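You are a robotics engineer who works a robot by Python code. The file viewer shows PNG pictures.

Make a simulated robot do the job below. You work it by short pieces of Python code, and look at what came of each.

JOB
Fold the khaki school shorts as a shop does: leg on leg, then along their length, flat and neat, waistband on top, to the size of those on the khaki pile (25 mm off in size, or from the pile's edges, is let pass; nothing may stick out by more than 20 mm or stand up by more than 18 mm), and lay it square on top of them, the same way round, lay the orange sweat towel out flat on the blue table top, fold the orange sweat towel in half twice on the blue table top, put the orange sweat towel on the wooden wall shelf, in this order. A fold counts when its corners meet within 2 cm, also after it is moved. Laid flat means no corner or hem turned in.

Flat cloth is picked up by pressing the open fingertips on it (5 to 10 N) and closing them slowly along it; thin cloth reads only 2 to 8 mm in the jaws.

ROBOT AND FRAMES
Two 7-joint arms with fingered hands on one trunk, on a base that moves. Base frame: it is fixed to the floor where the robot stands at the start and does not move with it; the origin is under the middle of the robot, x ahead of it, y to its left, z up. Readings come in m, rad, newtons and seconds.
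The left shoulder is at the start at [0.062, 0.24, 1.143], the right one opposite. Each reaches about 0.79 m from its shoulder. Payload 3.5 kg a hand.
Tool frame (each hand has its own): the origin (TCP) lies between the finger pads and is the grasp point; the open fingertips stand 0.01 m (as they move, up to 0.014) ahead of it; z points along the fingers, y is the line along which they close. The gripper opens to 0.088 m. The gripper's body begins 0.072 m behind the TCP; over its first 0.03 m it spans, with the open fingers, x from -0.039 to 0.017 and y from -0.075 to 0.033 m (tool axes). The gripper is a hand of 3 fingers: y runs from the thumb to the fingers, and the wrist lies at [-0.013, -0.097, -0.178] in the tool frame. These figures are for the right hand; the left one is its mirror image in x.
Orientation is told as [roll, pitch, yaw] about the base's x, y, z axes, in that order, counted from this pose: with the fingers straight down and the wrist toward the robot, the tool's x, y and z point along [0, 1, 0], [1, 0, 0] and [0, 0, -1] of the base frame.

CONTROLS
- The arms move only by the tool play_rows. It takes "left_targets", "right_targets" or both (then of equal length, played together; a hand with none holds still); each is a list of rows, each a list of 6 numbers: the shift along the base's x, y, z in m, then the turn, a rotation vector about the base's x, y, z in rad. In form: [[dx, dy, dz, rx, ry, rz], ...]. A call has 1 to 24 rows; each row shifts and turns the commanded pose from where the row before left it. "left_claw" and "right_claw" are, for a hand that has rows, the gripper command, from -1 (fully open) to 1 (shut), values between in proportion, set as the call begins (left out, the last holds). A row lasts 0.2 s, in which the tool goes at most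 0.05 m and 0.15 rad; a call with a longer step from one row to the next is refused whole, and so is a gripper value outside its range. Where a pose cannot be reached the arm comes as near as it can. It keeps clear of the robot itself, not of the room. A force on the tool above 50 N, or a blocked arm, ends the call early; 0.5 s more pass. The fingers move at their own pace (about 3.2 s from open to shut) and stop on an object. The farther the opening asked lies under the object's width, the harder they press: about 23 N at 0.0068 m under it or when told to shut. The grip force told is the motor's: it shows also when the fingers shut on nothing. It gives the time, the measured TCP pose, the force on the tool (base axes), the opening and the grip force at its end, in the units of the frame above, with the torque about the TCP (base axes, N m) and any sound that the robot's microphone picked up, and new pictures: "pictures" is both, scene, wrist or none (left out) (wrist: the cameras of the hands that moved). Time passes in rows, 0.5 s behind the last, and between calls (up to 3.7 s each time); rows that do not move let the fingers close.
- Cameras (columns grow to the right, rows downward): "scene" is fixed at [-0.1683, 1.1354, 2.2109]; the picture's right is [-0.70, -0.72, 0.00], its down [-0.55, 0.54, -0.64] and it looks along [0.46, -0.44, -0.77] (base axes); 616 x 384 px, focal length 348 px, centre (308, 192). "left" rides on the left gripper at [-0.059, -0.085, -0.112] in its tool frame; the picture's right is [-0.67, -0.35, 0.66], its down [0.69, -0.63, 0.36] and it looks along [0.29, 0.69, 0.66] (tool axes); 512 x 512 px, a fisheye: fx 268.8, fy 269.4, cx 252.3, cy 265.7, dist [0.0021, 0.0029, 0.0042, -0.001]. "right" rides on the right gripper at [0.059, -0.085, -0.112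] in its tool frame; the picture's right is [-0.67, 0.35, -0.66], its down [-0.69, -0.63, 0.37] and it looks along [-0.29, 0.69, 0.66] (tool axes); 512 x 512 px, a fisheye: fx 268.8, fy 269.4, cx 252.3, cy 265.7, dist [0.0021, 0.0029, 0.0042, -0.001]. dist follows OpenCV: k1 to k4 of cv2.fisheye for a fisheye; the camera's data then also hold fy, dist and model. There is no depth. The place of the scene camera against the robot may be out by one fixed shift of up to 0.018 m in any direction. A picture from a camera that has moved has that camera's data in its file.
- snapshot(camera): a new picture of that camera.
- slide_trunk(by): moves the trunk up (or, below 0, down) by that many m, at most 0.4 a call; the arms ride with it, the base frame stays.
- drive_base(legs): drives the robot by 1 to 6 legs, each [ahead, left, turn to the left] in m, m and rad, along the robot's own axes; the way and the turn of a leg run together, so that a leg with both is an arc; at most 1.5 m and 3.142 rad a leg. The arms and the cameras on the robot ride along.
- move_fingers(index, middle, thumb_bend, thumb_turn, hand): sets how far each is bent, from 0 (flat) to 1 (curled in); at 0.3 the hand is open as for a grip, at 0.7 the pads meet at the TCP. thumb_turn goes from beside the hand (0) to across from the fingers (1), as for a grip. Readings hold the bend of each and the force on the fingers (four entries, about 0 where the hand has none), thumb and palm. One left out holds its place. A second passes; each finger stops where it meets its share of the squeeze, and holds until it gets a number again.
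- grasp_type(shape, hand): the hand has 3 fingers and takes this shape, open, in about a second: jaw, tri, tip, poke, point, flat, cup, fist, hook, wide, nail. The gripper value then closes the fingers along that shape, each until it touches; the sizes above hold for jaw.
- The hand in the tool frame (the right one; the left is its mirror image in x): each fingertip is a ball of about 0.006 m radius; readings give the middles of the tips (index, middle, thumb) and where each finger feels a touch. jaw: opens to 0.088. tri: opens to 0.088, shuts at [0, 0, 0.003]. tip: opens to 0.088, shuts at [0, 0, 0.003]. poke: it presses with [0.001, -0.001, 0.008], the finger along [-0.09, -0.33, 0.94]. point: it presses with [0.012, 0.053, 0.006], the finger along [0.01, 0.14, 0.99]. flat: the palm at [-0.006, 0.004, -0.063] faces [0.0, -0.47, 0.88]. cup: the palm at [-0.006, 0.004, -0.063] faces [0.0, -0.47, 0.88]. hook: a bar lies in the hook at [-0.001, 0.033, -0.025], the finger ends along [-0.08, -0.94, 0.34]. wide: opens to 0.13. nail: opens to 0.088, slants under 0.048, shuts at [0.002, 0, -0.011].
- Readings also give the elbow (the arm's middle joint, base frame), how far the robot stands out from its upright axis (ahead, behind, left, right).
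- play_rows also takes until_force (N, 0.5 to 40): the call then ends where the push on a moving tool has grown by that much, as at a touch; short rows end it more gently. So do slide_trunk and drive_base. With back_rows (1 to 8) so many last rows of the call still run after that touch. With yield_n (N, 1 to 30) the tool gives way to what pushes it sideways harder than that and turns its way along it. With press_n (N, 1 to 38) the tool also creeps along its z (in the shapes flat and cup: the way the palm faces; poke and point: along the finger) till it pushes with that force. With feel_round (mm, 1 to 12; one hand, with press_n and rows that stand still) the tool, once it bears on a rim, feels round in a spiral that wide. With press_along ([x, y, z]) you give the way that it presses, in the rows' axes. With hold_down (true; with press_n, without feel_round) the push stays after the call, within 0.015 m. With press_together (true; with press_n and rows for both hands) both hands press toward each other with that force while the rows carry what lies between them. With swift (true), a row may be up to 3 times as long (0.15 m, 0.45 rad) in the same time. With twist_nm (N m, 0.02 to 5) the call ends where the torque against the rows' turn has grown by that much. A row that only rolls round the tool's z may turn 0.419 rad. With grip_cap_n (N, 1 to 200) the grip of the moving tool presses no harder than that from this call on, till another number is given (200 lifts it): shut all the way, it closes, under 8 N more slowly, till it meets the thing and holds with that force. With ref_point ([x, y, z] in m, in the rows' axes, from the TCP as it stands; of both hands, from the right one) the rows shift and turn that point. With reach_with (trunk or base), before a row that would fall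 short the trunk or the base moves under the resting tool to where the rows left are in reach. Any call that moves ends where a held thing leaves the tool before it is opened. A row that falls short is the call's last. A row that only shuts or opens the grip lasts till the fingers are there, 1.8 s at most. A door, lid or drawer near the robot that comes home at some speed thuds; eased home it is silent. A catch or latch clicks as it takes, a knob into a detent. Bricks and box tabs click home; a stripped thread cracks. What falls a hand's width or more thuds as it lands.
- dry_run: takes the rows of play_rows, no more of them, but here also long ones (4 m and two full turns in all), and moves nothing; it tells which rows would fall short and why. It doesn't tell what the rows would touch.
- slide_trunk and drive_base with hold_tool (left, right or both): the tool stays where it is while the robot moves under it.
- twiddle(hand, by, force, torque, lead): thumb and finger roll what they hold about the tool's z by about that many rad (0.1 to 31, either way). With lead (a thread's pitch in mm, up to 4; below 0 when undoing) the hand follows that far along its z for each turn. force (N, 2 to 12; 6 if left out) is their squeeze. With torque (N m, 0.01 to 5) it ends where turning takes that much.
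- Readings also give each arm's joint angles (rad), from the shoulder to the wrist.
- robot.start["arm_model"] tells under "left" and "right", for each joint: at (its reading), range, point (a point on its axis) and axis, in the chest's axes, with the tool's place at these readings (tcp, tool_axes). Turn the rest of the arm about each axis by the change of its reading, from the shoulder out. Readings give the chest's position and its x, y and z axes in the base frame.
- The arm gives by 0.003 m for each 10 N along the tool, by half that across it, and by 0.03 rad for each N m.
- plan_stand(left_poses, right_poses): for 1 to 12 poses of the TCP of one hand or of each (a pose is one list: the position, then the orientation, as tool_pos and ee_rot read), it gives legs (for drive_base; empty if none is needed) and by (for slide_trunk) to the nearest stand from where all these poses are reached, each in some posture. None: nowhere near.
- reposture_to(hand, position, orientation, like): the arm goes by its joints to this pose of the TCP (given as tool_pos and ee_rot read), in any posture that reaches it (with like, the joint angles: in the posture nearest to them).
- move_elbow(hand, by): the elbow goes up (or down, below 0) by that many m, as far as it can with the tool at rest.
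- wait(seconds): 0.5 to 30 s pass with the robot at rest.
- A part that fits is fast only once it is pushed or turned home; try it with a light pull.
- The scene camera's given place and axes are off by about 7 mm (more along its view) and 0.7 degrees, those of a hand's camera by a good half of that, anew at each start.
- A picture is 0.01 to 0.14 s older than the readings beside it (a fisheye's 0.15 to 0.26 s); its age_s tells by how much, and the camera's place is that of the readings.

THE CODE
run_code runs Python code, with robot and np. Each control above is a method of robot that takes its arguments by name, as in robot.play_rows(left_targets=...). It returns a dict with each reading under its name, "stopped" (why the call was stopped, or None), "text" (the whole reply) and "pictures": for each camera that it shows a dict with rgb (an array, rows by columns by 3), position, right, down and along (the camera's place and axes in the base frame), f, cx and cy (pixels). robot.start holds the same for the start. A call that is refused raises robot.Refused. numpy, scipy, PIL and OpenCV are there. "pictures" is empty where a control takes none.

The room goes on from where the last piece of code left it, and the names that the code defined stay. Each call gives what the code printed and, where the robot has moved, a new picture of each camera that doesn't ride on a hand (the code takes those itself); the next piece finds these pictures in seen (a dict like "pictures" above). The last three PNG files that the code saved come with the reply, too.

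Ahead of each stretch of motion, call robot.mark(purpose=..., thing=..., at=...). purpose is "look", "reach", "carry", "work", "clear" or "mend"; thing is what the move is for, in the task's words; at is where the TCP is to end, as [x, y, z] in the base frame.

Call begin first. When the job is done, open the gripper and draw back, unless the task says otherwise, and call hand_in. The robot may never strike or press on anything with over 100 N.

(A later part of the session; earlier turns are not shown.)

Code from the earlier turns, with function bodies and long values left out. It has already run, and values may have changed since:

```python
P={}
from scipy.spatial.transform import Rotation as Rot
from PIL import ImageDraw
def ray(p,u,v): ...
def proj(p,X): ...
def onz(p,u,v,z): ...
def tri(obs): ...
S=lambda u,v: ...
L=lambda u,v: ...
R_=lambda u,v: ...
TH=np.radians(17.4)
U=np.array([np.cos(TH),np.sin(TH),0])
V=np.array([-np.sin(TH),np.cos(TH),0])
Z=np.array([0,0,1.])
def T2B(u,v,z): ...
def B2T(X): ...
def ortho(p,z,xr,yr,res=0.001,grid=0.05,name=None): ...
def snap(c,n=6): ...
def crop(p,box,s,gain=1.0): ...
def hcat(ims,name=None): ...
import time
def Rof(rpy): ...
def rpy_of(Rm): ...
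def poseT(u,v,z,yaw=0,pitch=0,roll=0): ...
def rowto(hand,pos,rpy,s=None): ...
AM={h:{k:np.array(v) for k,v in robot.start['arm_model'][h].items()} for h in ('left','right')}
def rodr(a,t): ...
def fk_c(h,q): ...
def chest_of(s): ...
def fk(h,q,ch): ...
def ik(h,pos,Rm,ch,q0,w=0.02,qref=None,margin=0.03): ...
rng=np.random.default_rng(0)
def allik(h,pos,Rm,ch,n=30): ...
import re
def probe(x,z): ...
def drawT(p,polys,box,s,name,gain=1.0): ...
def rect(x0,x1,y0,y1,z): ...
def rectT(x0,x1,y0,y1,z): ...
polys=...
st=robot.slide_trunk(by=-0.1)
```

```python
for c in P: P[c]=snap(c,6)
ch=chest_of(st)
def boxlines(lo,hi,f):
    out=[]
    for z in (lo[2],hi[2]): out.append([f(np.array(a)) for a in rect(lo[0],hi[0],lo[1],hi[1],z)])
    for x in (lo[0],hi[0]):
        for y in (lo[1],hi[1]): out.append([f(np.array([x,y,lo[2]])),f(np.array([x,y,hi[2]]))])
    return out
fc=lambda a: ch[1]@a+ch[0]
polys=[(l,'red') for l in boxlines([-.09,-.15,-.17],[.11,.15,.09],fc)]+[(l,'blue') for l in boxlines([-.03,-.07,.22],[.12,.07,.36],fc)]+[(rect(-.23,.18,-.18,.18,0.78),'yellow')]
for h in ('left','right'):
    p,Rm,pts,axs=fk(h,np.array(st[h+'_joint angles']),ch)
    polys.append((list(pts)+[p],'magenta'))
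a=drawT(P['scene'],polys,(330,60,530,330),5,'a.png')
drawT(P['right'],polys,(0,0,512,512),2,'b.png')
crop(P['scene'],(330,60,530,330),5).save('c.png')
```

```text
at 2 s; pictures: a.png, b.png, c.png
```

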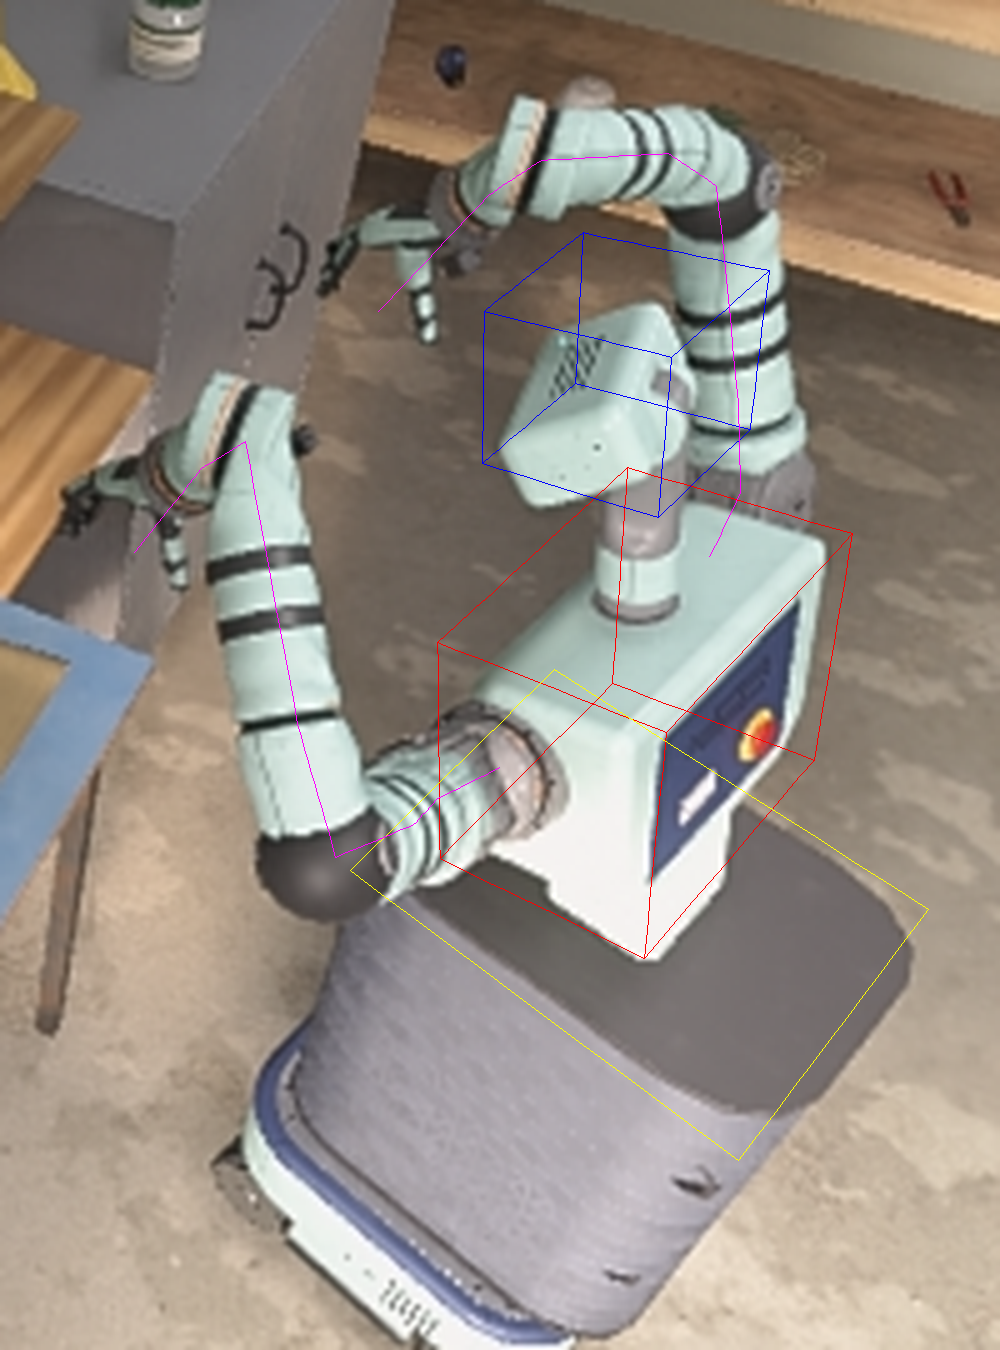

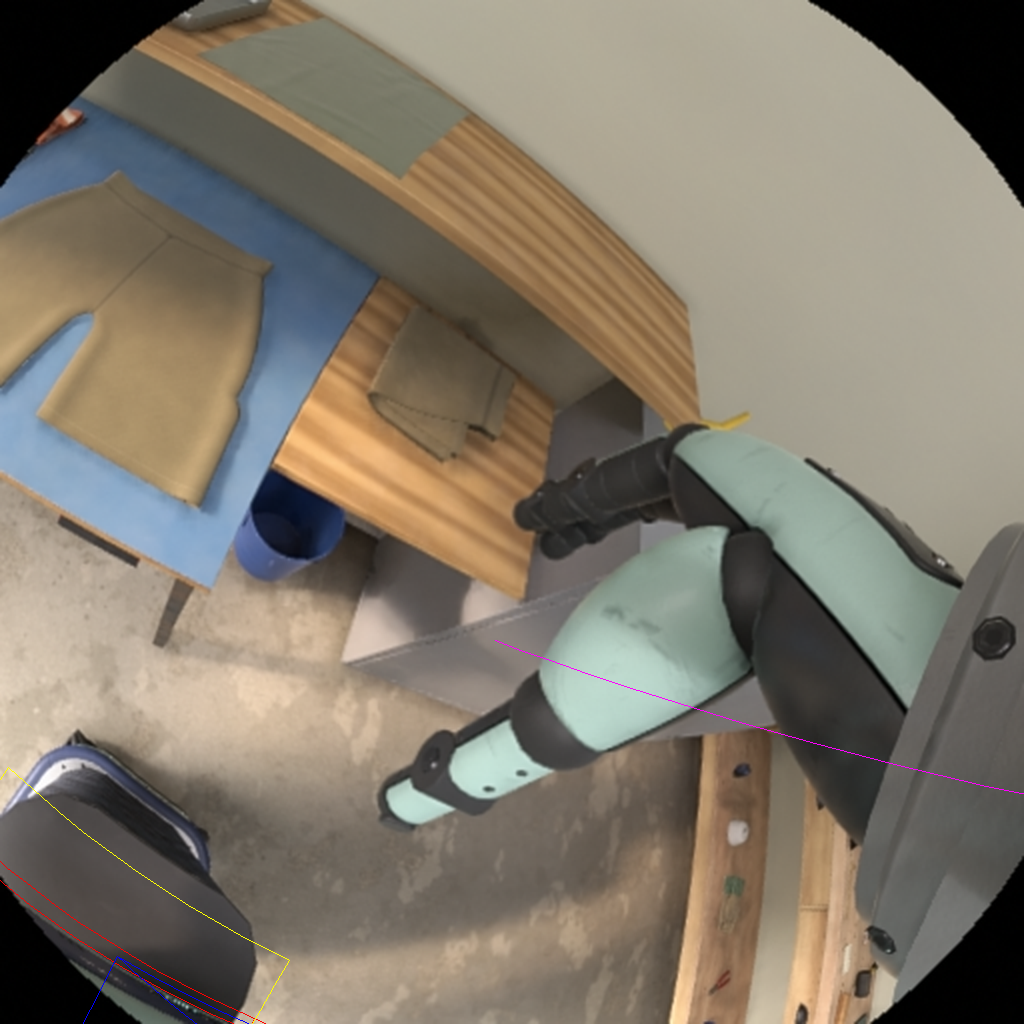

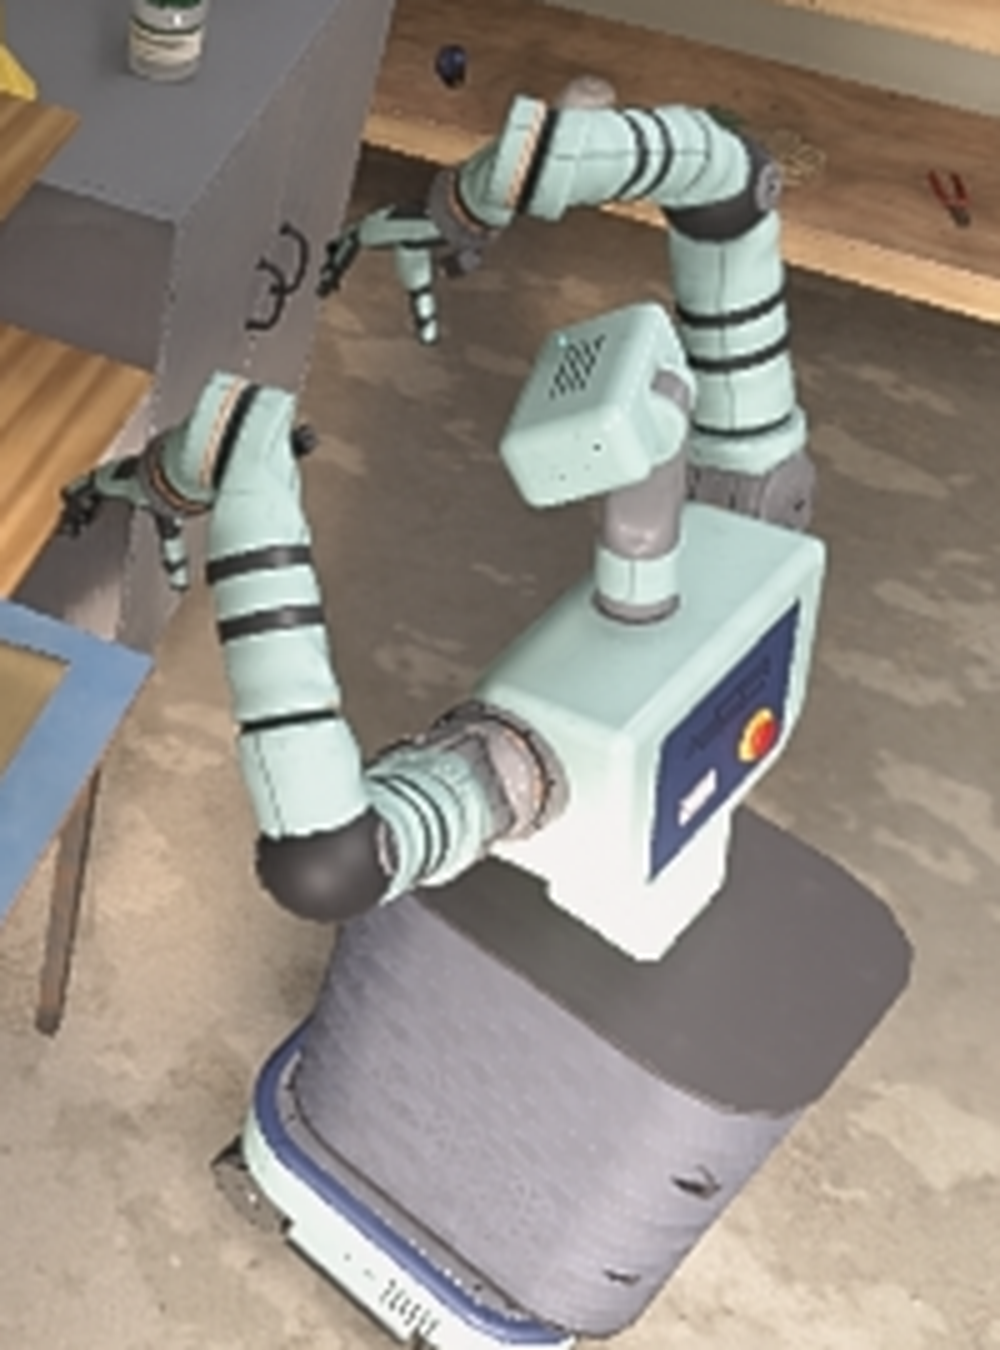

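```python
ZT=0.803
BOX={'table':([0.494,-0.02,0.77],[1.1,0.885,ZT]),'board':([0.665,-0.435,0.775],[1.1,-0.02,0.806]),
     'shelf':([0.785,-0.415,1.113],[1.1,0.675,1.14]),'tray':([0.84,0.31,1.14],[1.01,0.66,1.18]),'wall':([1.10,-3,0],[1.5,3,3]),'cab':([0.685,-1.5,0],[1.1,-0.462,0.995])}
RT=np.array([U,V,Z])
def boxd(Pn,lo,hi):
    d=np.maximum(np.array(lo)-Pn,Pn-np.array(hi)); return np.linalg.norm(np.maximum(d,0),axis=-1)+np.minimum(d.max(-1),0)
def spheres(h,q,ch):
    p,Rm,pts,axs=fk(h,q,ch); sx=1 if h=='right' else -1
    Sx=[];Rr=[];N=[]
    def add(a,r,n): Sx.append(a);Rr.append(r);N.append(n)
    el=pts[3]; w=pts[5]
    for t in np.linspace(0.15,1,7): add(pts[1]+(pts[2]-pts[1])/0.0903*0.30*t,0.052,'upper')
    add(el,0.05,'elbow')
    d=(w-pts[4]); d/=np.linalg.norm(d)
    for t in np.linspace(0.04,0.285,7): add(w-d*t,0.052,'fore')
    add(w,0.066,'wrist')
    T=lambda a: p+Rm@np.array([a[0]*sx,a[1],a[2]])
    add(T([-.013,-.064,-.134]),0.048,'hand'); add(T([-.013,-.04,-.1]),0.036,'hand'); add(T([0,0.0,-.075]),0.026,'hand'); add(T([0,.03,-.05]),0.022,'fing'); add(T([0,-.035,-.05]),0.018,'fing')
    add(T([.059,-.09,-.118]),0.028,'cam')
    return np.array(Sx),np.array(Rr),N
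def envclear(h,q,ch,skip=()):
    Sx,Rr,N=spheres(h,q,ch); St=Sx@RT.T; best=(9,'')
    for k,(lo,hi) in BOX.items():
        d=boxd(St,lo,hi)-Rr
        if k in('table','board'): d=d+np.array([0.05 if n=='fing' else 0 for n in N])
        i=d.argmin()
        if d[i]<best[0]: best=(round(float(d[i]),3),N[i]+'-'+k)
    return best
def selfclear(h,q,ch):
    Sx,Rr,N=spheres(h,q,ch); Sc=(Sx-ch[0])@ch[1]
    d=np.minimum(boxd(Sc,[-.09,-.14,-.3],[.11,.14,.07]),boxd(Sc,[-.03,-.07,.07],[.13,.07,.35]))-Rr
    d[:4]=1; i=d.argmin(); return (round(float(d[i]),3),N[i]+'-trunk')
def armclear(ql,qr,ch):
    a,ra,na=spheres('left',ql,ch); b,rb,nb=spheres('right',qr,ch)
    d=np.linalg.norm(a[:,None]-b[None],axis=-1)-ra[:,None]-rb[None]; i,j=np.unravel_index(d.argmin(),d.shape)
    return (round(float(d[i,j]),3),'L'+na[i]+'-R'+nb[j])
def chest_at(u,v,hd,s):
    tilt=np.interp(-s,[0,0.1,0.15,0.2,0.223],[0.1437,0.2887,0.43,0.6,0.68])
    C=Rot.from_euler('yz',[tilt,TH+np.radians(hd)]).as_matrix(); Rz=Rot.from_euler('z',TH+np.radians(hd)).as_matrix()
    return T2B(u,v,0)+Rz@np.array([-0.0284+0.301*np.sin(tilt),0.005,0.8485+s+0.301*np.cos(tilt)]),C
def RT_(yaw=0,ru=0,rv=0,pitch=0):
    # pitch about the hand's own x, then yaw (from the table's u), then turns about the table's u and v axes; degrees
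    return Rot.from_rotvec(V*np.radians(rv)).as_matrix()@Rot.from_rotvec(U*np.radians(ru)).as_matrix()@Rof([0,np.radians(pitch),TH+np.radians(yaw)])
def jac(h,q,ch):
    p,Rm,pts,axs=fk(h,q,ch); return p,Rm,np.r_[np.cross(axs,p-pts).T,axs.T*0.3]
def dls(h,q,pos,Rm,ch,it=25):
    lo=AM[h]['range'][:,0]+0.02; hi=AM[h]['range'][:,1]-0.02; q=np.array(q,float)
    for i in range(it):
        p,R1,J=jac(h,q,ch); e=np.r_[pos-p,0.3*Rot.from_matrix(Rm@R1.T).as_rotvec()]
        if np.linalg.norm(e)<3e-4: break
        dq=J.T@np.linalg.solve(J@J.T+2e-4*np.eye(6),e)
        bad=((q+dq<lo)&(dq<0))|((q+dq>hi)&(dq>0))
        if bad.any():
            J2=J*(~bad); dq=J2.T@np.linalg.solve(J2@J2.T+2e-4*np.eye(6),e)
        q=np.clip(q+dq*min(1,0.3/max(np.abs(dq).max(),1e-9)),lo,hi)
    p,R1,_,_=fk(h,q,ch)
    return q,np.linalg.norm(pos-p)+0.3*Rot.from_matrix(Rm@R1.T).magnitude()
def track(h,q,path,ch):
    Q=[];E=[]
    for pos,Rm in path:
        q,e=dls(h,q,pos,Rm,ch); Q.append(q);E.append(e)
    return np.array(Q),max(E)
def limmargin(h,Q): return float(np.min(np.minimum(Q-AM[h]['range'][:,0],AM[h]['range'][:,1]-Q)))
def starts(h,pos,Rm,ch,n=40):
    out=[]
    for i in range(n):
        q0=rng.uniform(AM[h]['range'][:,0],AM[h]['range'][:,1]); q0[0]=rng.uniform(-.5,1.8); q0[2]=rng.uniform(-1.8,0.8); q0[1]=rng.uniform(0,1.5)
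        q,e=dls(h,q0,pos,Rm,ch,60)
        if e<0.002 and not any(np.abs(q-o).max()<0.15 for o in out): out.append(q)
    return out
def bestfor(h,path,ch,n=40,top=3):
    res=[]
    for q in starts(h,*path[0],ch,n):
        Q,e=track(h,q,path,ch)
        if e>0.003: continue
        ec=min(envclear(h,x,ch) for x in Q); sc=min(selfclear(h,x,ch) for x in Q); lm=limmargin(h,Q)
        res.append((min(ec[0],0.06)+min(sc[0],0.05)+0.1*min(lm,0.35)-0.02*np.abs(np.diff(Q,axis=0)).max(),ec,sc,round(lm,2),Q))
    res.sort(key=lambda r:-r[0]); return res[:top]
def arc(u,v0,v1,hgt,z0,z1,Rf,n=12):
    out=[]
    for t in np.linspace(0,1,n):
        a=np.pi*t; out.append((T2B(u,(v0+v1)/2+(v0-v1)/2*np.cos(a),z0+(z1-z0)*t+hgt*np.sin(a)),Rf(t)))
    return out
for (bu,bv,hd,s) in [(0.29,0.30,0,-0.1),(0.29,0.24,0,-0.1),(0.27,0.34,-15,-0.1)]:
  chh=chest_at(bu,bv,hd,s)
  for yl in (-45,-70):
    pl=arc(0.94,0.16,0.42,0.085,0.813,0.835,lambda t:RT_(yl,ru=-40*min(1,t*2)))
    print(bu,bv,hd,'L',yl,[(r[1:4],np.round(r[4][0],2)) for r in bestfor('left',pl,chh,top=2)])
  for yr in (45,80):
    pr=arc(0.60,0.055,0.525,0.15,0.813,0.835,lambda t:RT_(yr,ru=-40*t))
    print(bu,bv,hd,'R',yr,[(r[1:4],np.round(r[4][0],2)) for r in bestfor('right',pr,chh,top=2)])
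```

```text
0.29 0.3 0 L -45 [(((0.027, 'wrist-shelf'), (0.115, 'upper-trunk'), 0.6), array([ 1.77,  0.19, -1.24,  0.83,  1.57, -1.05,  0.54])), (((0.015, 'fore-table'), (0.116, 'upper-trunk'), 0.56), array([ 1.7 ,  0.16, -1.06,  0.83,  1.43, -1.14,  0.54]))]
0.29 0.3 0 L -70 [(((0.012, 'fore-table'), (0.103, 'upper-trunk'), 0.43), array([ 1.75,  0.05, -0.9 ,  0.47, -2.01,  1.21,  2.21])), (((0.034, 'wrist-shelf'), (0.101, 'upper-trunk'), 0.13), array([ 1.85,  0.1 , -1.36,  0.47,  2.24, -1.06, -0.33]))]
0.29 0.3 0 R 45 []
0.29 0.3 0 R 80 []
0.29 0.24 0 L -45 [(((0.027, 'wrist-shelf'), (0.14, 'upper-trunk'), 0.53), array([ 1.68,  0.4 , -1.19,  1.09,  1.52, -1.1 ,  0.6 ])), (((0.023, 'fore-shelf'), (0.132, 'upper-trunk'), 0.35), array([ 1.84,  0.44, -1.51,  1.1 ,  1.7 , -0.88,  0.59]))]
0.29 0.24 0 L -70 [(((0.034, 'wrist-shelf'), (0.134, 'upper-trunk'), 0.64), array([ 1.67,  0.33, -1.08,  0.86, -1.89,  1.18,  2.36])), (((0.034, 'wrist-shelf'), (0.132, 'upper-trunk'), 0.62), array([ 1.75,  0.37, -1.28,  0.86, -1.64,  1.06,  2.38]))]
0.29 0.24 0 R 45 []
0.29 0.24 0 R 80 []
0.27 0.34 -15 L -45 [(((-0.023, 'fore-table'), (0.146, 'upper-trunk'), 0.78), array([ 1.45,  0.37, -0.72,  1.09,  1.2 , -1.4 ,  0.7 ])), (((-0.023, 'fore-shelf'), (0.141, 'upper-trunk'), 0.39), array([ 1.9 ,  0.56, -1.68,  1.1 ,  1.71, -0.81,  0.77]))]
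0.27 0.34 -15 L -70 [(((0.028, 'fore-table'), (0.151, 'upper-trunk'), 0.41), array([ 1.64,  0.49, -1.11,  0.91, -1.91,  1.11,  2.56])), (((0.034, 'wrist-shelf'), (0.15, 'upper-trunk'), 0.23), array([ 1.69,  0.51, -1.24,  0.91,  1.92, -1.03, -0.  ]))]
0.27 0.34 -15 R 45 []
0.27 0.34 -15 R 80 [(((0.059, 'hand-table'), (-0.016, 'upper-trunk'), 0.02), array([ 0.62,  1.05, -0.21,  2.22,  2.22, -1.78, -0.14])), (((0.059, 'hand-table'), (-0.018, 'upper-trunk'), 0.02), array([ 0.68,  1.2 , -0.33,  2.22,  2.21, -1.58, -0.25]))]
at 2 s; pictures: none, as the robot has not moved
```

```python
def umax(hd):
    a=np.radians(abs(hd)); return 0.494-0.025-(0.175*np.cos(a)+0.165*np.sin(a)-0.06*(np.cos(a)+np.sin(a)-1))
t0=time.time()
for hd,bv,du in [(-15,0.34,0.02),(-25,0.36,0.0),(-25,0.42,0.0),(-25,0.36,0.03),(-35,0.44,0.0),(-35,0.50,0.0)]:
  bu=umax(hd)-du; chh=chest_at(bu,bv,hd,-0.1)
  for yl in (-55,-80):
    pl=arc(0.94,0.16,0.42,0.085,0.813,0.835,lambda t:RT_(yl,ru=-40*min(1,t*2)))
    print(round(bu,3),bv,hd,'L',yl,[(r[1:4],np.round(r[4][0],2)) for r in bestfor('left',pl,chh,n=25,top=1)])
  for yr,ru in ((0,-40),(60,-30),(85,-35),(85,0)):
    pr=arc(0.60,0.055,0.525,0.13,0.813,0.835,lambda t:RT_(yr,ru=ru*t))
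    print('      R',yr,ru,[(r[1:4],np.round(r[4][0],2)) for r in bestfor('right',pr,chh,n=25,top=1)])
print(time.time()-t0)
```

```text
0.251 0.34 -15 L -55 [(((0.031, 'wrist-shelf'), (0.146, 'upper-trunk'), 0.38), array([ 1.72,  0.5 , -1.3 ,  0.9 ,  1.74, -0.98,  0.34]))]
0.251 0.34 -15 L -80 [(((0.025, 'fore-table'), (0.132, 'upper-trunk'), 0.47), array([ 1.68,  0.32, -0.92,  0.5 , -1.89,  1.27,  2.03]))]
      R 0 -40 []
      R 60 -30 [(((0.059, 'hand-table'), (0.007, 'wrist-trunk'), 0.12), array([ 0.82,  1.43, -0.6 ,  2.29,  1.94, -1.12, -0.04]))]
      R 85 -35 [(((0.059, 'hand-table'), (0.017, 'upper-trunk'), 0.05), array([ 0.68,  0.85, -0.14,  2.12,  2.33, -2.1 , -0.05]))]
      R 85 0 [(((0.059, 'hand-table'), (0.044, 'cam-trunk'), 0.27), array([ 1.13,  1.43, -0.92,  2.14,  2.32, -1.21, -0.59]))]
0.26 0.36 -25 L -55 [(((0.031, 'wrist-shelf'), (0.181, 'upper-trunk'), 0.48), array([ 1.5 ,  0.75, -1.03,  1.23,  1.5 , -1.16,  0.6 ]))]
0.26 0.36 -25 L -80 [(((-0.006, 'fore-shelf'), (0.166, 'upper-trunk'), 0.64), array([ 1.81,  0.77, -1.66,  1.02, -1.18,  0.84,  2.36]))]
      R 0 -40 []
      R 60 -30 [(((0.059, 'hand-table'), (-0.016, 'upper-trunk'), 0.03), array([ 0.89,  1.03, -0.5 ,  2.14,  1.99, -1.55,  0.03]))]
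      R 85 -35 []
      R 85 0 [(((0.059, 'hand-table'), (0.033, 'cam-trunk'), 0.3), array([ 1.19,  1.15, -0.87,  1.99,  2.32, -1.46, -0.52]))]
0.26 0.42 -25 L -55 [(((0.031, 'wrist-shelf'), (0.158, 'upper-trunk'), 0.59), array([ 1.63,  0.56, -1.15,  0.97,  1.55, -1.08,  0.55]))]
0.26 0.42 -25 L -80 [(((0.021, 'fore-table'), (0.15, 'upper-trunk'), 0.63), array([ 1.63,  0.47, -1.01,  0.68, -1.87,  1.18,  2.28]))]
      R 0 -40 []
      R 60 -30 [(((0.059, 'hand-table'), (0.003, 'cam-trunk'), 0.19), array([ 0.78,  1.04, -0.32,  2.01,  2.12, -1.68, -0.12]))]
      R 85 -35 [(((0.059, 'hand-table'), (0.024, 'cam-trunk'), 0.16), array([ 1.22,  1.26, -0.93,  1.87, -1.53,  1.48,  1.55]))]
      R 85 0 [(((0.059, 'hand-table'), (0.046, 'cam-trunk'), 0.33), array([ 0.91,  0.96, -0.39,  1.85,  2.41, -2.  , -0.38]))]
0.23 0.36 -25 L -55 [(((0.031, 'wrist-shelf'), (0.175, 'upper-trunk'), 0.36), array([ 1.58,  0.72, -1.14,  1.05,  1.62, -1.06,  0.44]))]
0.23 0.36 -25 L -80 [(((0.031, 'fore-shelf'), (0.163, 'upper-trunk'), 0.73), array([ 1.72,  0.67, -1.42,  0.76, -1.35,  1.03,  2.19]))]
      R 0 -40 []
      R 60 -30 [(((0.059, 'hand-table'), (-0.037, 'upper-trunk'), 0.02), array([ 1.45,  1.27, -1.23,  2.05,  2.06, -0.97, -0.25]))]
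      R 85 -35 []
      R 85 0 [(((0.059, 'hand-table'), (0.061, 'cam-trunk'), 0.32), array([ 1.43,  1.15, -1.16,  1.87,  2.4 , -1.3 , -0.67]))]
0.255 0.44 -35 L -55 [(((0.03, 'fore-shelf'), (0.186, 'upper-trunk'), 0.39), array([ 1.61,  0.86, -1.27,  1.18,  1.57, -1.01,  0.69]))]
0.255 0.44 -35 L -80 [(((0.035, 'wrist-shelf'), (0.183, 'upper-trunk'), 0.2), array([ 1.52,  0.78, -1.03,  0.97,  1.9 , -1.13, -0.06]))]
      R 0 -40 []
      R 60 -30 [(((0.059, 'hand-table'), (-0.004, 'cam-trunk'), 0.11), array([ 1.14,  0.95, -0.69,  1.79,  2.16, -1.57, -0.28]))]
      R 85 -35 [(((0.059, 'hand-table'), (0.008, 'upper-trunk'), 0.02), array([ 1.24,  0.86, -0.75,  1.6 , -1.9 ,  1.88,  1.36]))]
      R 85 0 [(((0.059, 'hand-table'), (0.045, 'cam-trunk'), 0.3), array([ 1.28,  0.9 , -0.83,  1.6 ,  2.45, -1.8 , -0.64]))]
0.255 0.5 -35 L -55 [(((0.031, 'wrist-shelf'), (0.162, 'upper-trunk'), 0.78), array([ 1.57,  0.57, -0.96,  0.85,  1.42, -1.16,  0.56]))]
0.255 0.5 -35 L -80 [(((0.035, 'wrist-shelf'), (0.15, 'upper-trunk'), 0.49), array([ 1.71,  0.53, -1.27,  0.53, -1.55,  1.07,  2.29]))]
      R 0 -40 []
      R 60 -30 [(((0.059, 'hand-table'), (0.006, 'cam-trunk'), 0.33), array([ 1.4 ,  1.16, -1.11,  1.63,  2.41, -1.32, -0.66]))]
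      R 85 -35 [(((0.059, 'hand-table'), (0.032, 'cam-trunk'), 0.23), array([ 1.46,  1.02, -1.12,  1.42, -1.55,  1.71,  1.17]))]
      R 85 0 [(((0.059, 'hand-table'), (0.052, 'upper-trunk'), 0.5), array([ 1.95,  1.04, -1.93,  1.42, -0.87,  1.34,  1.  ]))]
14.160601615905762
at 2 s; pictures: none, as the robot has not moved
```

```python
bu,bv,hd=0.25,0.40,-24
chh=chest_at(bu,bv,hd,-0.1)
pl=arc(0.94,0.16,0.42,0.085,0.813,0.835,lambda t:RT_(-65,ru=-40*min(1,t*2)))
RL=bestfor('left',pl,chh,n=60,top=4)
for r in RL: print('L',r[1:4],np.round(r[4][0],2),np.round(r[4][-1],2))
for ru,rv in ((-35,0),(-35,15),(-25,15)):
    pr=arc(0.605,0.055,0.525,0.14,0.813,0.835,lambda t:RT_(88,ru=ru*t**2,rv=rv*np.sin(np.pi*t*0.9)))
    RR=bestfor('right',pr,chh,n=80,top=4)
    for r in RR: print('R',ru,rv,r[1:4],np.round(r[4][0],2),np.round(r[4][-1],2),min(armclear(a,b,chh) for a,b in zip(RL[0][4],r[4])))
```

```text
L ((0.033, 'wrist-shelf'), (0.158, 'upper-trunk'), 0.39) [ 1.63  0.57 -1.13  0.87  1.75 -1.07  0.18] [ 0.68  1.1  -0.28  1.44  2.47 -0.87 -0.67]
L ((0.031, 'fore-shelf'), (0.155, 'upper-trunk'), 0.23) [ 1.73  0.6  -1.37  0.88  1.92 -0.94  0.14] [ 0.72  1.2  -0.42  1.44  2.63 -0.78 -0.8 ]
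L ((0.005, 'fore-table'), (0.157, 'upper-trunk'), 0.58) [ 1.54  0.51 -0.87  0.87  1.57 -1.2   0.19] [ 0.65  0.97 -0.1   1.44  2.29 -1.01 -0.52]
L ((0.008, 'fore-shelf'), (0.152, 'upper-trunk'), 0.13) [ 1.79  0.61 -1.53  0.88  2.05 -0.86  0.1 ] [ 0.76  1.24 -0.51  1.45  2.73 -0.75 -0.88]
R -35 0 ((0.059, 'hand-table'), (0.032, 'upper-trunk'), 0.03) [ 0.91  0.83 -0.33  1.83  2.42 -2.15 -0.27] [ 1.99 -0.37 -1.16  1.07  2.05 -1.93  0.49] (0.03, 'Lupper-Rwrist')
R -35 0 ((0.059, 'hand-table'), (0.033, 'upper-trunk'), 0.02) [ 0.95  0.93 -0.44  1.83 -2.05  1.99  1.45] [ 1.96 -0.38 -1.14  1.07 -2.41  1.97  2.35] (0.03, 'Lupper-Rwrist')
R -35 0 ((0.059, 'hand-table'), (0.028, 'upper-trunk'), 0.05) [ 1.04  1.05 -0.61  1.84 -1.85  1.79  1.51] [ 2.04 -0.35 -1.22  1.07 -2.23  1.86  2.42] (0.03, 'Lupper-Rwrist')
R -35 0 ((0.059, 'hand-table'), (0.031, 'upper-trunk'), 0.03) [ 0.91  0.84 -0.34  1.83 -2.21  2.14  1.38] [ 1.99 -0.37 -1.16  1.07 -2.34  1.93  2.38] (0.03, 'Lupper-Rwrist')
R -35 15 ((0.055, 'wrist-shelf'), (0.025, 'upper-trunk'), 0.03) [ 0.91  0.84 -0.33  1.83  2.42 -2.15 -0.28] [ 2.04 -0.37 -1.2   0.98  2.18 -1.89  0.4 ] (0.039, 'Lupper-Rcam')
R -35 15 ((0.055, 'wrist-shelf'), (0.022, 'upper-trunk'), 0.04) [ 0.97  0.95 -0.47  1.83  2.4  -1.95 -0.41] [ 2.09 -0.36 -1.25  0.98  2.23 -1.83  0.37] (0.039, 'Lupper-Rcam')
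R -35 15 ((0.056, 'wrist-shelf'), (0.02, 'upper-trunk'), 0.05) [ 1.12  1.13 -0.75  1.84 -1.71  1.66  1.54] [ 2.11 -0.35 -1.28  0.98 -2.01  1.8   2.38] (0.039, 'Lupper-Rcam')
R -35 15 ((0.055, 'wrist-shelf'), (0.021, 'upper-trunk'), 0.05) [ 0.88  0.73 -0.23  1.83  2.46 -2.33 -0.15] [ 2.11 -0.35 -1.27  0.98  2.25 -1.81  0.36] (0.039, 'Lupper-Rcam')
R -25 15 ((0.056, 'wrist-shelf'), (0.052, 'upper-trunk'), 0.15) [ 0.96  0.94 -0.45  1.83  2.4  -1.97 -0.39] [ 1.95 -0.25 -1.2   1.18  2.08 -1.71  0.38] (0.059, 'Lupper-Rcam')
R -25 15 ((0.056, 'wrist-shelf'), (0.053, 'upper-trunk'), 0.14) [ 1.06  1.08 -0.65  1.84 -1.8   1.74  1.52] [ 1.93 -0.26 -1.18  1.18 -2.15  1.74  2.47] (0.059, 'Lupper-Rcam')
R -25 15 ((0.056, 'wrist-shelf'), (0.041, 'upper-trunk'), 0.2) [ 1.3   1.23 -1.01  1.85 -1.51  1.46  1.55] [ 2.12 -0.2  -1.36  1.19 -1.78  1.49  2.55] (0.059, 'Lupper-Rcam')
R -25 15 ((0.056, 'wrist-shelf'), (0.062, 'upper-trunk'), 0.08) [ 0.95  0.93 -0.44  1.83 -2.05  1.99  1.45] [ 1.79 -0.32 -1.04  1.18 -2.45  1.94  2.35] (0.059, 'Lupper-Rcam')
at 2 s; pictures: none, as the robot has not moved
```

```python
chn=chest_of(st)
qL0=RL[0][4][0]; qR0=np.array([1.0,0.98,-0.52,1.83,2.4,-1.9,-0.42])
QL,e=track('left',qL0,[(T2B(0.94-0.2*t,0.16+0.10*t,0.813+0.10*t),RT_(-65)) for t in np.linspace(0,1,8)],chh); print(e,QL[-1],[envclear('left',q,chh) for q in QL])
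QR,e=track('right',qR0,[(T2B(0.605,0.055,0.813+0.10*t),RT_(88)) for t in np.linspace(0,1,8)],chh); print(e,QR[-1],envclear('right',QR[-1],chh),selfclear('right',QR[-1],chh))
qLr,qRr=QL[-1],QR[-1]
qLn=np.array(st['left_joint angles']); qRn=np.array(st['right_joint angles'])
for t in np.linspace(0,1,8):
    a=qLn+(qLr-qLn)*t; b=qRn+(qRr-qRn)*t
    print(round(t,2),'L',envclear('left',a,chn),selfclear('left',a,chn),armclear(a,qRn,chn),armclear(a,qRr,chn),'R',envclear('right',b,chn),selfclear('right',b,chn),armclear(qLn,b,chn))
for t in np.linspace(0,1,5):
    c=chest_at(bu*t,bv*t,-17.4+(hd+17.4)*t,-0.1); print(envclear('left',qLr,c),envclear('right',qRr,c))
for h,q in (('left',qLr),('right',qRr)):
    p,Rm,pts,_=fk(h,q,chn); print(h,p,rpy_of(Rm),pts[3])
```

```text
0.00014412503708595564 [ 1.738   1.1386 -1.1915  2.1224  1.6485 -1.2752  1.1236] [(0.056, 'wrist-shelf'), (0.042, 'wrist-shelf'), (0.028, 'wrist-shelf'), (0.013, 'wrist-shelf'), (-0.001, 'wrist-shelf'), (-0.012, 'wrist-shelf'), (-0.012, 'fore-shelf'), (-0.025, 'fore-shelf')]
0.00035424191220620525 [ 1.2175  1.0951 -0.5261  1.8397  2.6532 -1.9706 -0.2831] (0.106, 'wrist-shelf') (0.223, 'upper-trunk')
0.0 L (0.298, 'fing-shelf') (0.191, 'cam-trunk') (0.141, 'Lcam-Rcam') (0.443, 'Lupper-Rupper') R (0.404, 'fing-shelf') (0.024, 'fore-trunk') (0.141, 'Lcam-Rcam')
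0.14 L (0.24, 'fing-shelf') (0.227, 'cam-trunk') (0.187, 'Lcam-Rcam') (0.446, 'Lupper-Rupper') R (0.349, 'fing-shelf') (0.022, 'cam-trunk') (0.171, 'Lcam-Rcam')
0.29 L (0.192, 'fing-shelf') (0.246, 'upper-trunk') (0.223, 'Lcam-Rcam') (0.447, 'Lupper-Rupper') R (0.317, 'fing-shelf') (0.055, 'cam-trunk') (0.227, 'Lcam-Rcam')
0.43 L (0.164, 'fing-shelf') (0.249, 'upper-trunk') (0.236, 'Lcam-Rfing') (0.447, 'Lupper-Rupper') R (0.306, 'fing-shelf') (0.099, 'cam-trunk') (0.299, 'Lcam-Rcam')
0.57 L (0.159, 'fing-shelf') (0.242, 'cam-trunk') (0.225, 'Lcam-Rfing') (0.397, 'Lcam-Rfing') R (0.295, 'wrist-shelf') (0.143, 'cam-trunk') (0.37, 'Lcam-Rwrist')
0.71 L (0.182, 'fing-shelf') (0.222, 'cam-trunk') (0.201, 'Lwrist-Rfing') (0.327, 'Lcam-Rfing') R (0.277, 'wrist-shelf') (0.193, 'upper-trunk') (0.425, 'Lfing-Rfing')
0.86 L (0.191, 'hand-table') (0.197, 'cam-trunk') (0.176, 'Lwrist-Rfing') (0.251, 'Lfing-Rfing') R (0.242, 'wrist-cab') (0.21, 'upper-trunk') (0.438, 'Lupper-Rupper')
1.0 L (0.171, 'hand-table') (0.166, 'wrist-trunk') (0.166, 'Lwrist-Rfing') (0.164, 'Lfing-Rfing') R (0.23, 'wrist-cab') (0.223, 'upper-trunk') (0.443, 'Lupper-Rupper')
(0.169, 'hand-table') (0.23, 'wrist-cab')
(0.159, 'hand-table') (0.22, 'wrist-cab')
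(0.1, 'fore-shelf') (0.186, 'hand-table')
(0.032, 'fore-shelf') (0.156, 'wrist-shelf')
(-0.025, 'fore-shelf') (0.106, 'wrist-shelf')
left [0.5046 0.0676 0.9132] [-0.001  -0.0009 -0.7156] [0.3567 0.416  1.0838]
right [ 0.4644 -0.1746  0.9135] [0.0002 0.0012 1.9547] [ 0.3255 -0.4483  0.9823]
at 2 s; pictures: none, as the robot has not moved
```

```python
def swivel(h,q,pos,Rm,ch,ez):
    # same tool pose, elbow at height ez
    q=np.array(q,float)
    for i in range(60):
        q,e=dls(h,q,pos,Rm,ch); p,R1,J=jac(h,q,ch); n=np.linalg.svd(J)[2][-1]
        z0=fk(h,q,ch)[2][3][2]; z1=fk(h,q+1e-3*n,ch)[2][3][2]; g=(z1-z0)/1e-3
        if abs(z0-ez)<0.002 or abs(g)<1e-3: break
        q=np.clip(q+n*np.clip((ez-z0)/g,-0.1,0.1),AM[h]['range'][:,0]+0.03,AM[h]['range'][:,1]-0.03)
    return dls(h,q,pos,Rm,ch)[0]
qLr=swivel('left',qLr,T2B(0.76,0.24,0.865),RT_(-65),chh,0.99)
print(qLr,envclear('left',qLr,chh),selfclear('left',qLr,chh))
Q,e=track('left',qLr,[(T2B(0.76+0.18*t,0.24-0.08*t,0.865-0.052*t),RT_(-65)) for t in np.linspace(0,1,8)],chh); print(e,Q[-1],[envclear('left',q,chh) for q in Q])
qRr=swivel('right',qRr,T2B(0.605,0.055,0.88),RT_(88),chh,0.99); print(qRr,fk('right',qRr,chh)[2][3])
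Q,e=track('right',qRr,[(T2B(0.605,0.055,0.88-0.067*t),RT_(88)) for t in np.linspace(0,1,4)]+pr,chh); print(e,Q[3],Q[-1],limmargin('right',Q))
ok=True
for t in np.linspace(0,1,8):
    a=qLn+(qLr-qLn)*t; b=qRn+(qRr-qRn)*t
    m=min(envclear('left',a,chn),selfclear('left',a,chn),armclear(a,qRr,chn),envclear('right',b,chn),armclear(qLn,b,chn)); print(m); ok&=m[0]>0.05
def fl(x): return [float(a) for a in x]
def brief(s):
    print('t',s['t'],'stopped',s['stopped'])
    for h in ('left','right'):
        print(h,'T',np.round(B2T(s[h+'_tool_pos']),4),'rot',s[h+'_ee_rot'],'F',s[h+'_contact_force'],'open',s[h+'_opening'],'grip',s[h+'_finger_force'],'ff',s[h+'_finger forces'],'q',s[h+'_joint angles'],envclear(h,np.array(s[h+'_joint angles']),chest_of(s)))
    known=set(robot.start.keys())
    for l in s['text'].split('\n'):
        if l.split(':')[0] not in known: print('  >>',l)
if ok:
    robot.mark(purpose='reach',thing='khaki school shorts, hem corner',at=fl(T2B(0.605,0.055,0.813)))
    p,Rm,_,_=fk('right',qRr,chn); st=robot.reposture_to(hand='right',position=fl(p),orientation=fl(rpy_of(Rm)),like=fl(qRr)); brief(st)
    robot.mark(purpose='reach',thing='khaki school shorts, waistband corner',at=fl(T2B(0.94,0.16,0.813)))
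    p,Rm,_,_=fk('left',qLr,chn); st=robot.reposture_to(hand='left',position=fl(p),orientation=fl(rpy_of(Rm)),like=fl(qLr)); brief(st)
    print(st['stands out'],st['chest position'],st['robot x, y, heading'])
```

```text
[ 1.412   0.9395 -0.9224  2.0082  1.5224 -1.4647  1.0562] (0.023, 'wrist-shelf') (0.201, 'wrist-trunk')
0.00027025343999699227 [ 1.5415  0.5059 -0.8644  0.8725  1.5721 -1.2029  0.1928] [(0.023, 'wrist-shelf'), (0.017, 'wrist-shelf'), (0.019, 'wrist-shelf'), (0.026, 'wrist-shelf'), (0.034, 'wrist-shelf'), (0.041, 'wrist-shelf'), (0.049, 'wrist-shelf'), (0.056, 'wrist-shelf')]
[ 1.2222  1.1587 -0.6735  1.8541  2.5792 -1.7885 -0.455 ] [ 0.3814 -0.0317  0.99  ]
0.00019135021876378813 [ 1.078   1.0923 -0.678   1.8397  2.4177 -1.7193 -0.5605] [ 2.068  -0.2153 -1.3106  1.1852  2.1799 -1.5555  0.3082] 0.17421409828950107
(0.141, 'Lcam-Rcam')
(0.174, 'Lcam-Rcam')
(0.177, 'fing-shelf')
(0.148, 'fing-shelf')
(0.153, 'fing-shelf')
(0.17, 'wrist-shelf')
(0.14, 'hand-table')
(0.132, 'hand-table')
t 5.2 stopped None
left T [0.4622 0.2226 1.2064] rot [-0.002, 0.079, -0.002] F [-1.0, -0.3, 1.0] open 0.0876 grip 0.0 ff [0.0, 0.0, 0.0, 0.0, 0.0, 0.1] q [0.897, 2.264, 0.19, 1.738, 2.862, -2.023, 1.152] (0.293, 'fing-shelf')
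right T [ 0.3916 -0.3052  0.88  ] rot [0.004, -0.002, 1.951] F [-0.3, 1.2, 0.1] open 0.0876 grip 0.0 ff [0.0, 0.0, 0.0, 0.0, 0.0, 0.0] q [1.223, 1.171, -0.674, 1.868, 2.583, -1.777, -0.454] (0.223, 'wrist-cab')
t 8.1 stopped None
left T [ 0.5239 -0.1042  0.8649] rot [0.0, -0.003, -0.712] F [1.0, -1.5, 1.5] open 0.0876 grip 0.1 ff [0.1, 0.1, 0.0, 0.0, 0.0, 0.1] q [1.426, 0.953, -0.934, 2.03, 1.52, -1.461, 1.079] (0.134, 'hand-table')
right T [ 0.3909 -0.3061  0.8804] rot [0.004, -0.002, 1.951] F [0.1, 0.8, -0.6] open 0.0876 grip 0.1 ff [0.1, 0.0, 0.0, 0.0, 0.0, 0.0] q [1.223, 1.176, -0.672, 1.874, 2.587, -1.775, -0.452] (0.223, 'wrist-cab')
[0.59, 0.24, 0.46, 0.54] [0.0603, -0.0004, 1.037] [0.0, -0.0038, -0.0]
at 8 s; pictures: scene
```

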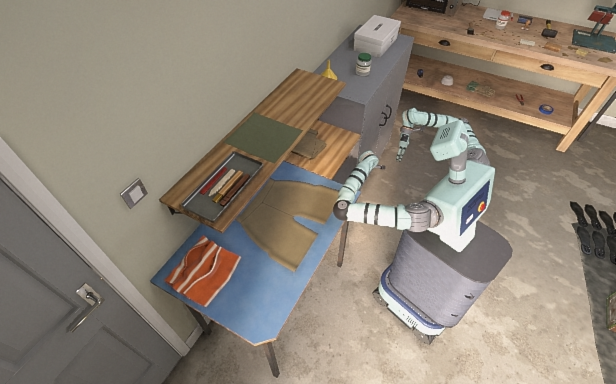

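```python
P1=dict(P)
for c in P: P[c]=snap(c,8)
P2=dict(P)
def enh(p,gain=1.0,gamma=0.8):
    q=dict(p); q['rgb']=np.clip(255*(p['rgb']/255.*gain)**gamma,0,255).astype(np.uint8); return q
crop(enh(P['left']),(0,0,512,512),2).save('a.png'); crop(enh(P['right']),(0,0,512,512),2).save('b.png')
```

```text
at 8 s; pictures: a.png, b.png
```

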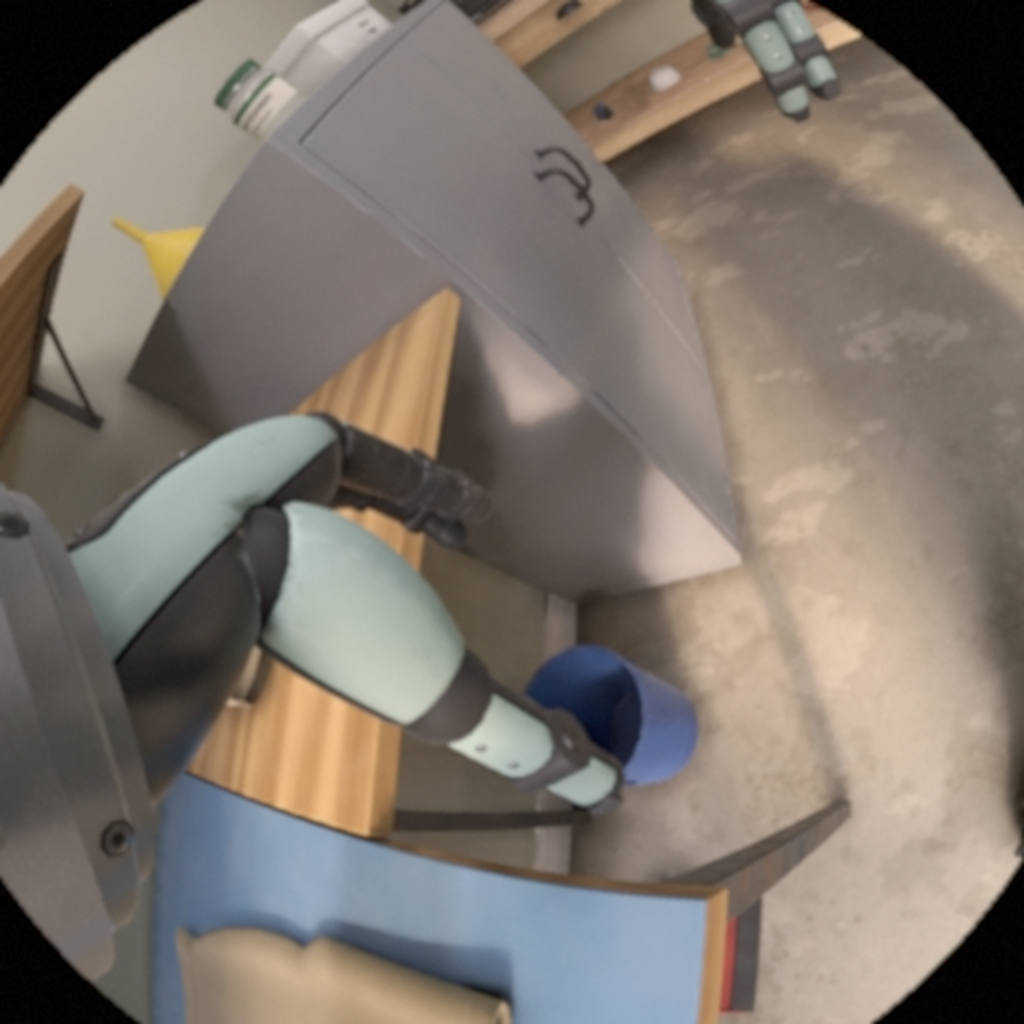

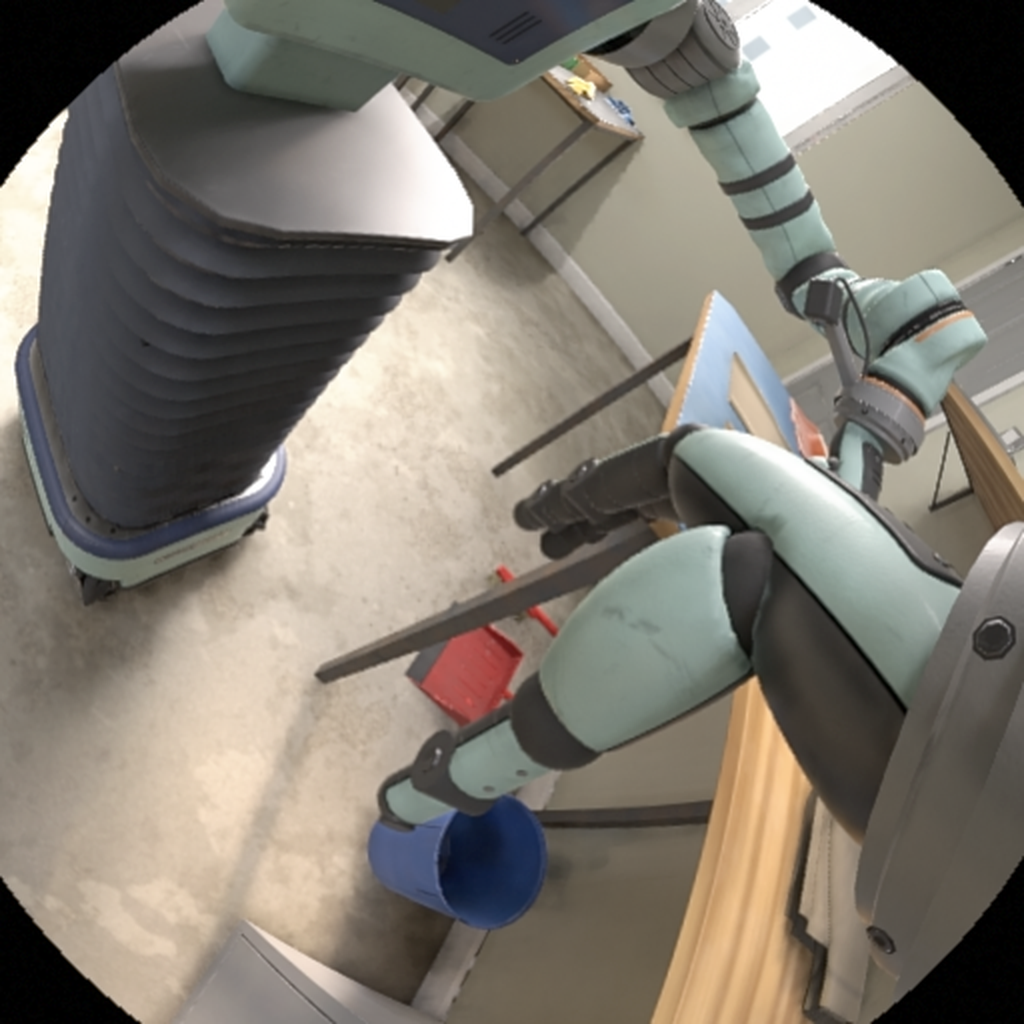

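```python
ch=chest_of(st)
polys=[]
for k in ('table','board','shelf','cab'):
    polys+=[(l,'cyan') for l in boxlines(*BOX[k],lambda a:T2B(*a))]
polys+=[(rect(-.23,.175,-.165,.165,0.78),'yellow')]+[(l,'red') for l in boxlines([-.09,-.14,-.3],[.11,.14,.07],lambda a: ch[1]@a+ch[0])]
im=drawT(enh(P['right']),polys,(0,0,512,512),3,None); d=ImageDraw.Draw(im)
Sx,Rr,N=spheres('left',np.array(st['left_joint angles']),ch)
for s_,r_ in zip(Sx,Rr):
    o=np.array(P['right']['position']); n=s_-o; n/=np.linalg.norm(n); a=np.cross(n,Z);a/=np.linalg.norm(a);b=np.cross(n,a)
    c=[s_+r_*(np.cos(t)*a+np.sin(t)*b) for t in np.linspace(0,2*np.pi,30)]
    d.line([tuple(x) for x in (proj(P['right'],np.array(c))+.5)*3],fill='magenta')
im.crop((0,0,1536,1000)).save('a.png')
drawT(enh(P['left']),polys,(0,0,512,512),2,'b.png')
for u,v in [(222,232),(445,241),(473,228),(165,178),(120,62)]:
    print([onz(P['right'],u/2,v/2,z) for z in (0.76,0.78,0.80)])
for u,v in [(100,424),(32,392),(48,322)]: 
    o,dd=ray(P['left'],u/2,v/2); o=B2T(o);dd=B2T(dd); print('bracket',o+dd*(1.095-o[0])/dd[0],o+dd*(1.113-o[2])/dd[2])
for u,v in [(931,510),(972,490),(950,432)]: 
    o,dd=ray(P['right'],u/2,v/2); o=B2T(o);dd=B2T(dd); print('bracket L',o+dd*(1.095-o[0])/dd[0],o+dd*(1.113-o[2])/dd[2])
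```

```text
[array([ 0.1845, -0.108 ,  0.76  ]), array([ 0.2066, -0.1225,  0.78  ]), array([ 0.2288, -0.137 ,  0.8   ])]
[array([0.1834, 0.1164, 0.76  ]), array([0.2056, 0.0827, 0.78  ]), array([0.2278, 0.049 , 0.8   ])]
[array([0.1571, 0.1787, 0.76  ]), array([0.1815, 0.1396, 0.78  ]), array([0.206 , 0.1006, 0.8   ])]
[array([ 0.1241, -0.1351,  0.76  ]), array([ 0.1514, -0.1472,  0.78  ]), array([ 0.1787, -0.1593,  0.8   ])]
[array([-0.06  , -0.1432,  0.76  ]), array([-0.0169, -0.1546,  0.78  ]), array([ 0.0262, -0.166 ,  0.8   ])]
bracket [ 1.095  -0.3864  1.0078] [ 3.3746 -1.4914  1.113 ]
bracket [ 1.095  -0.3829  1.11  ] [ 1.11   -0.3901  1.113 ]
bracket [ 1.095  -0.4813  1.1434] [ 0.9733 -0.405   1.113 ]
bracket L [1.095  0.6343 1.0105] [5.506  6.6479 1.113 ]
bracket L [1.095  0.638  1.1161] [1.0761 0.6121 1.113 ]
bracket L [1.095  0.8967 1.1423] [0.9468 0.6431 1.113 ]
at 8 s; pictures: a.png, b.png
```

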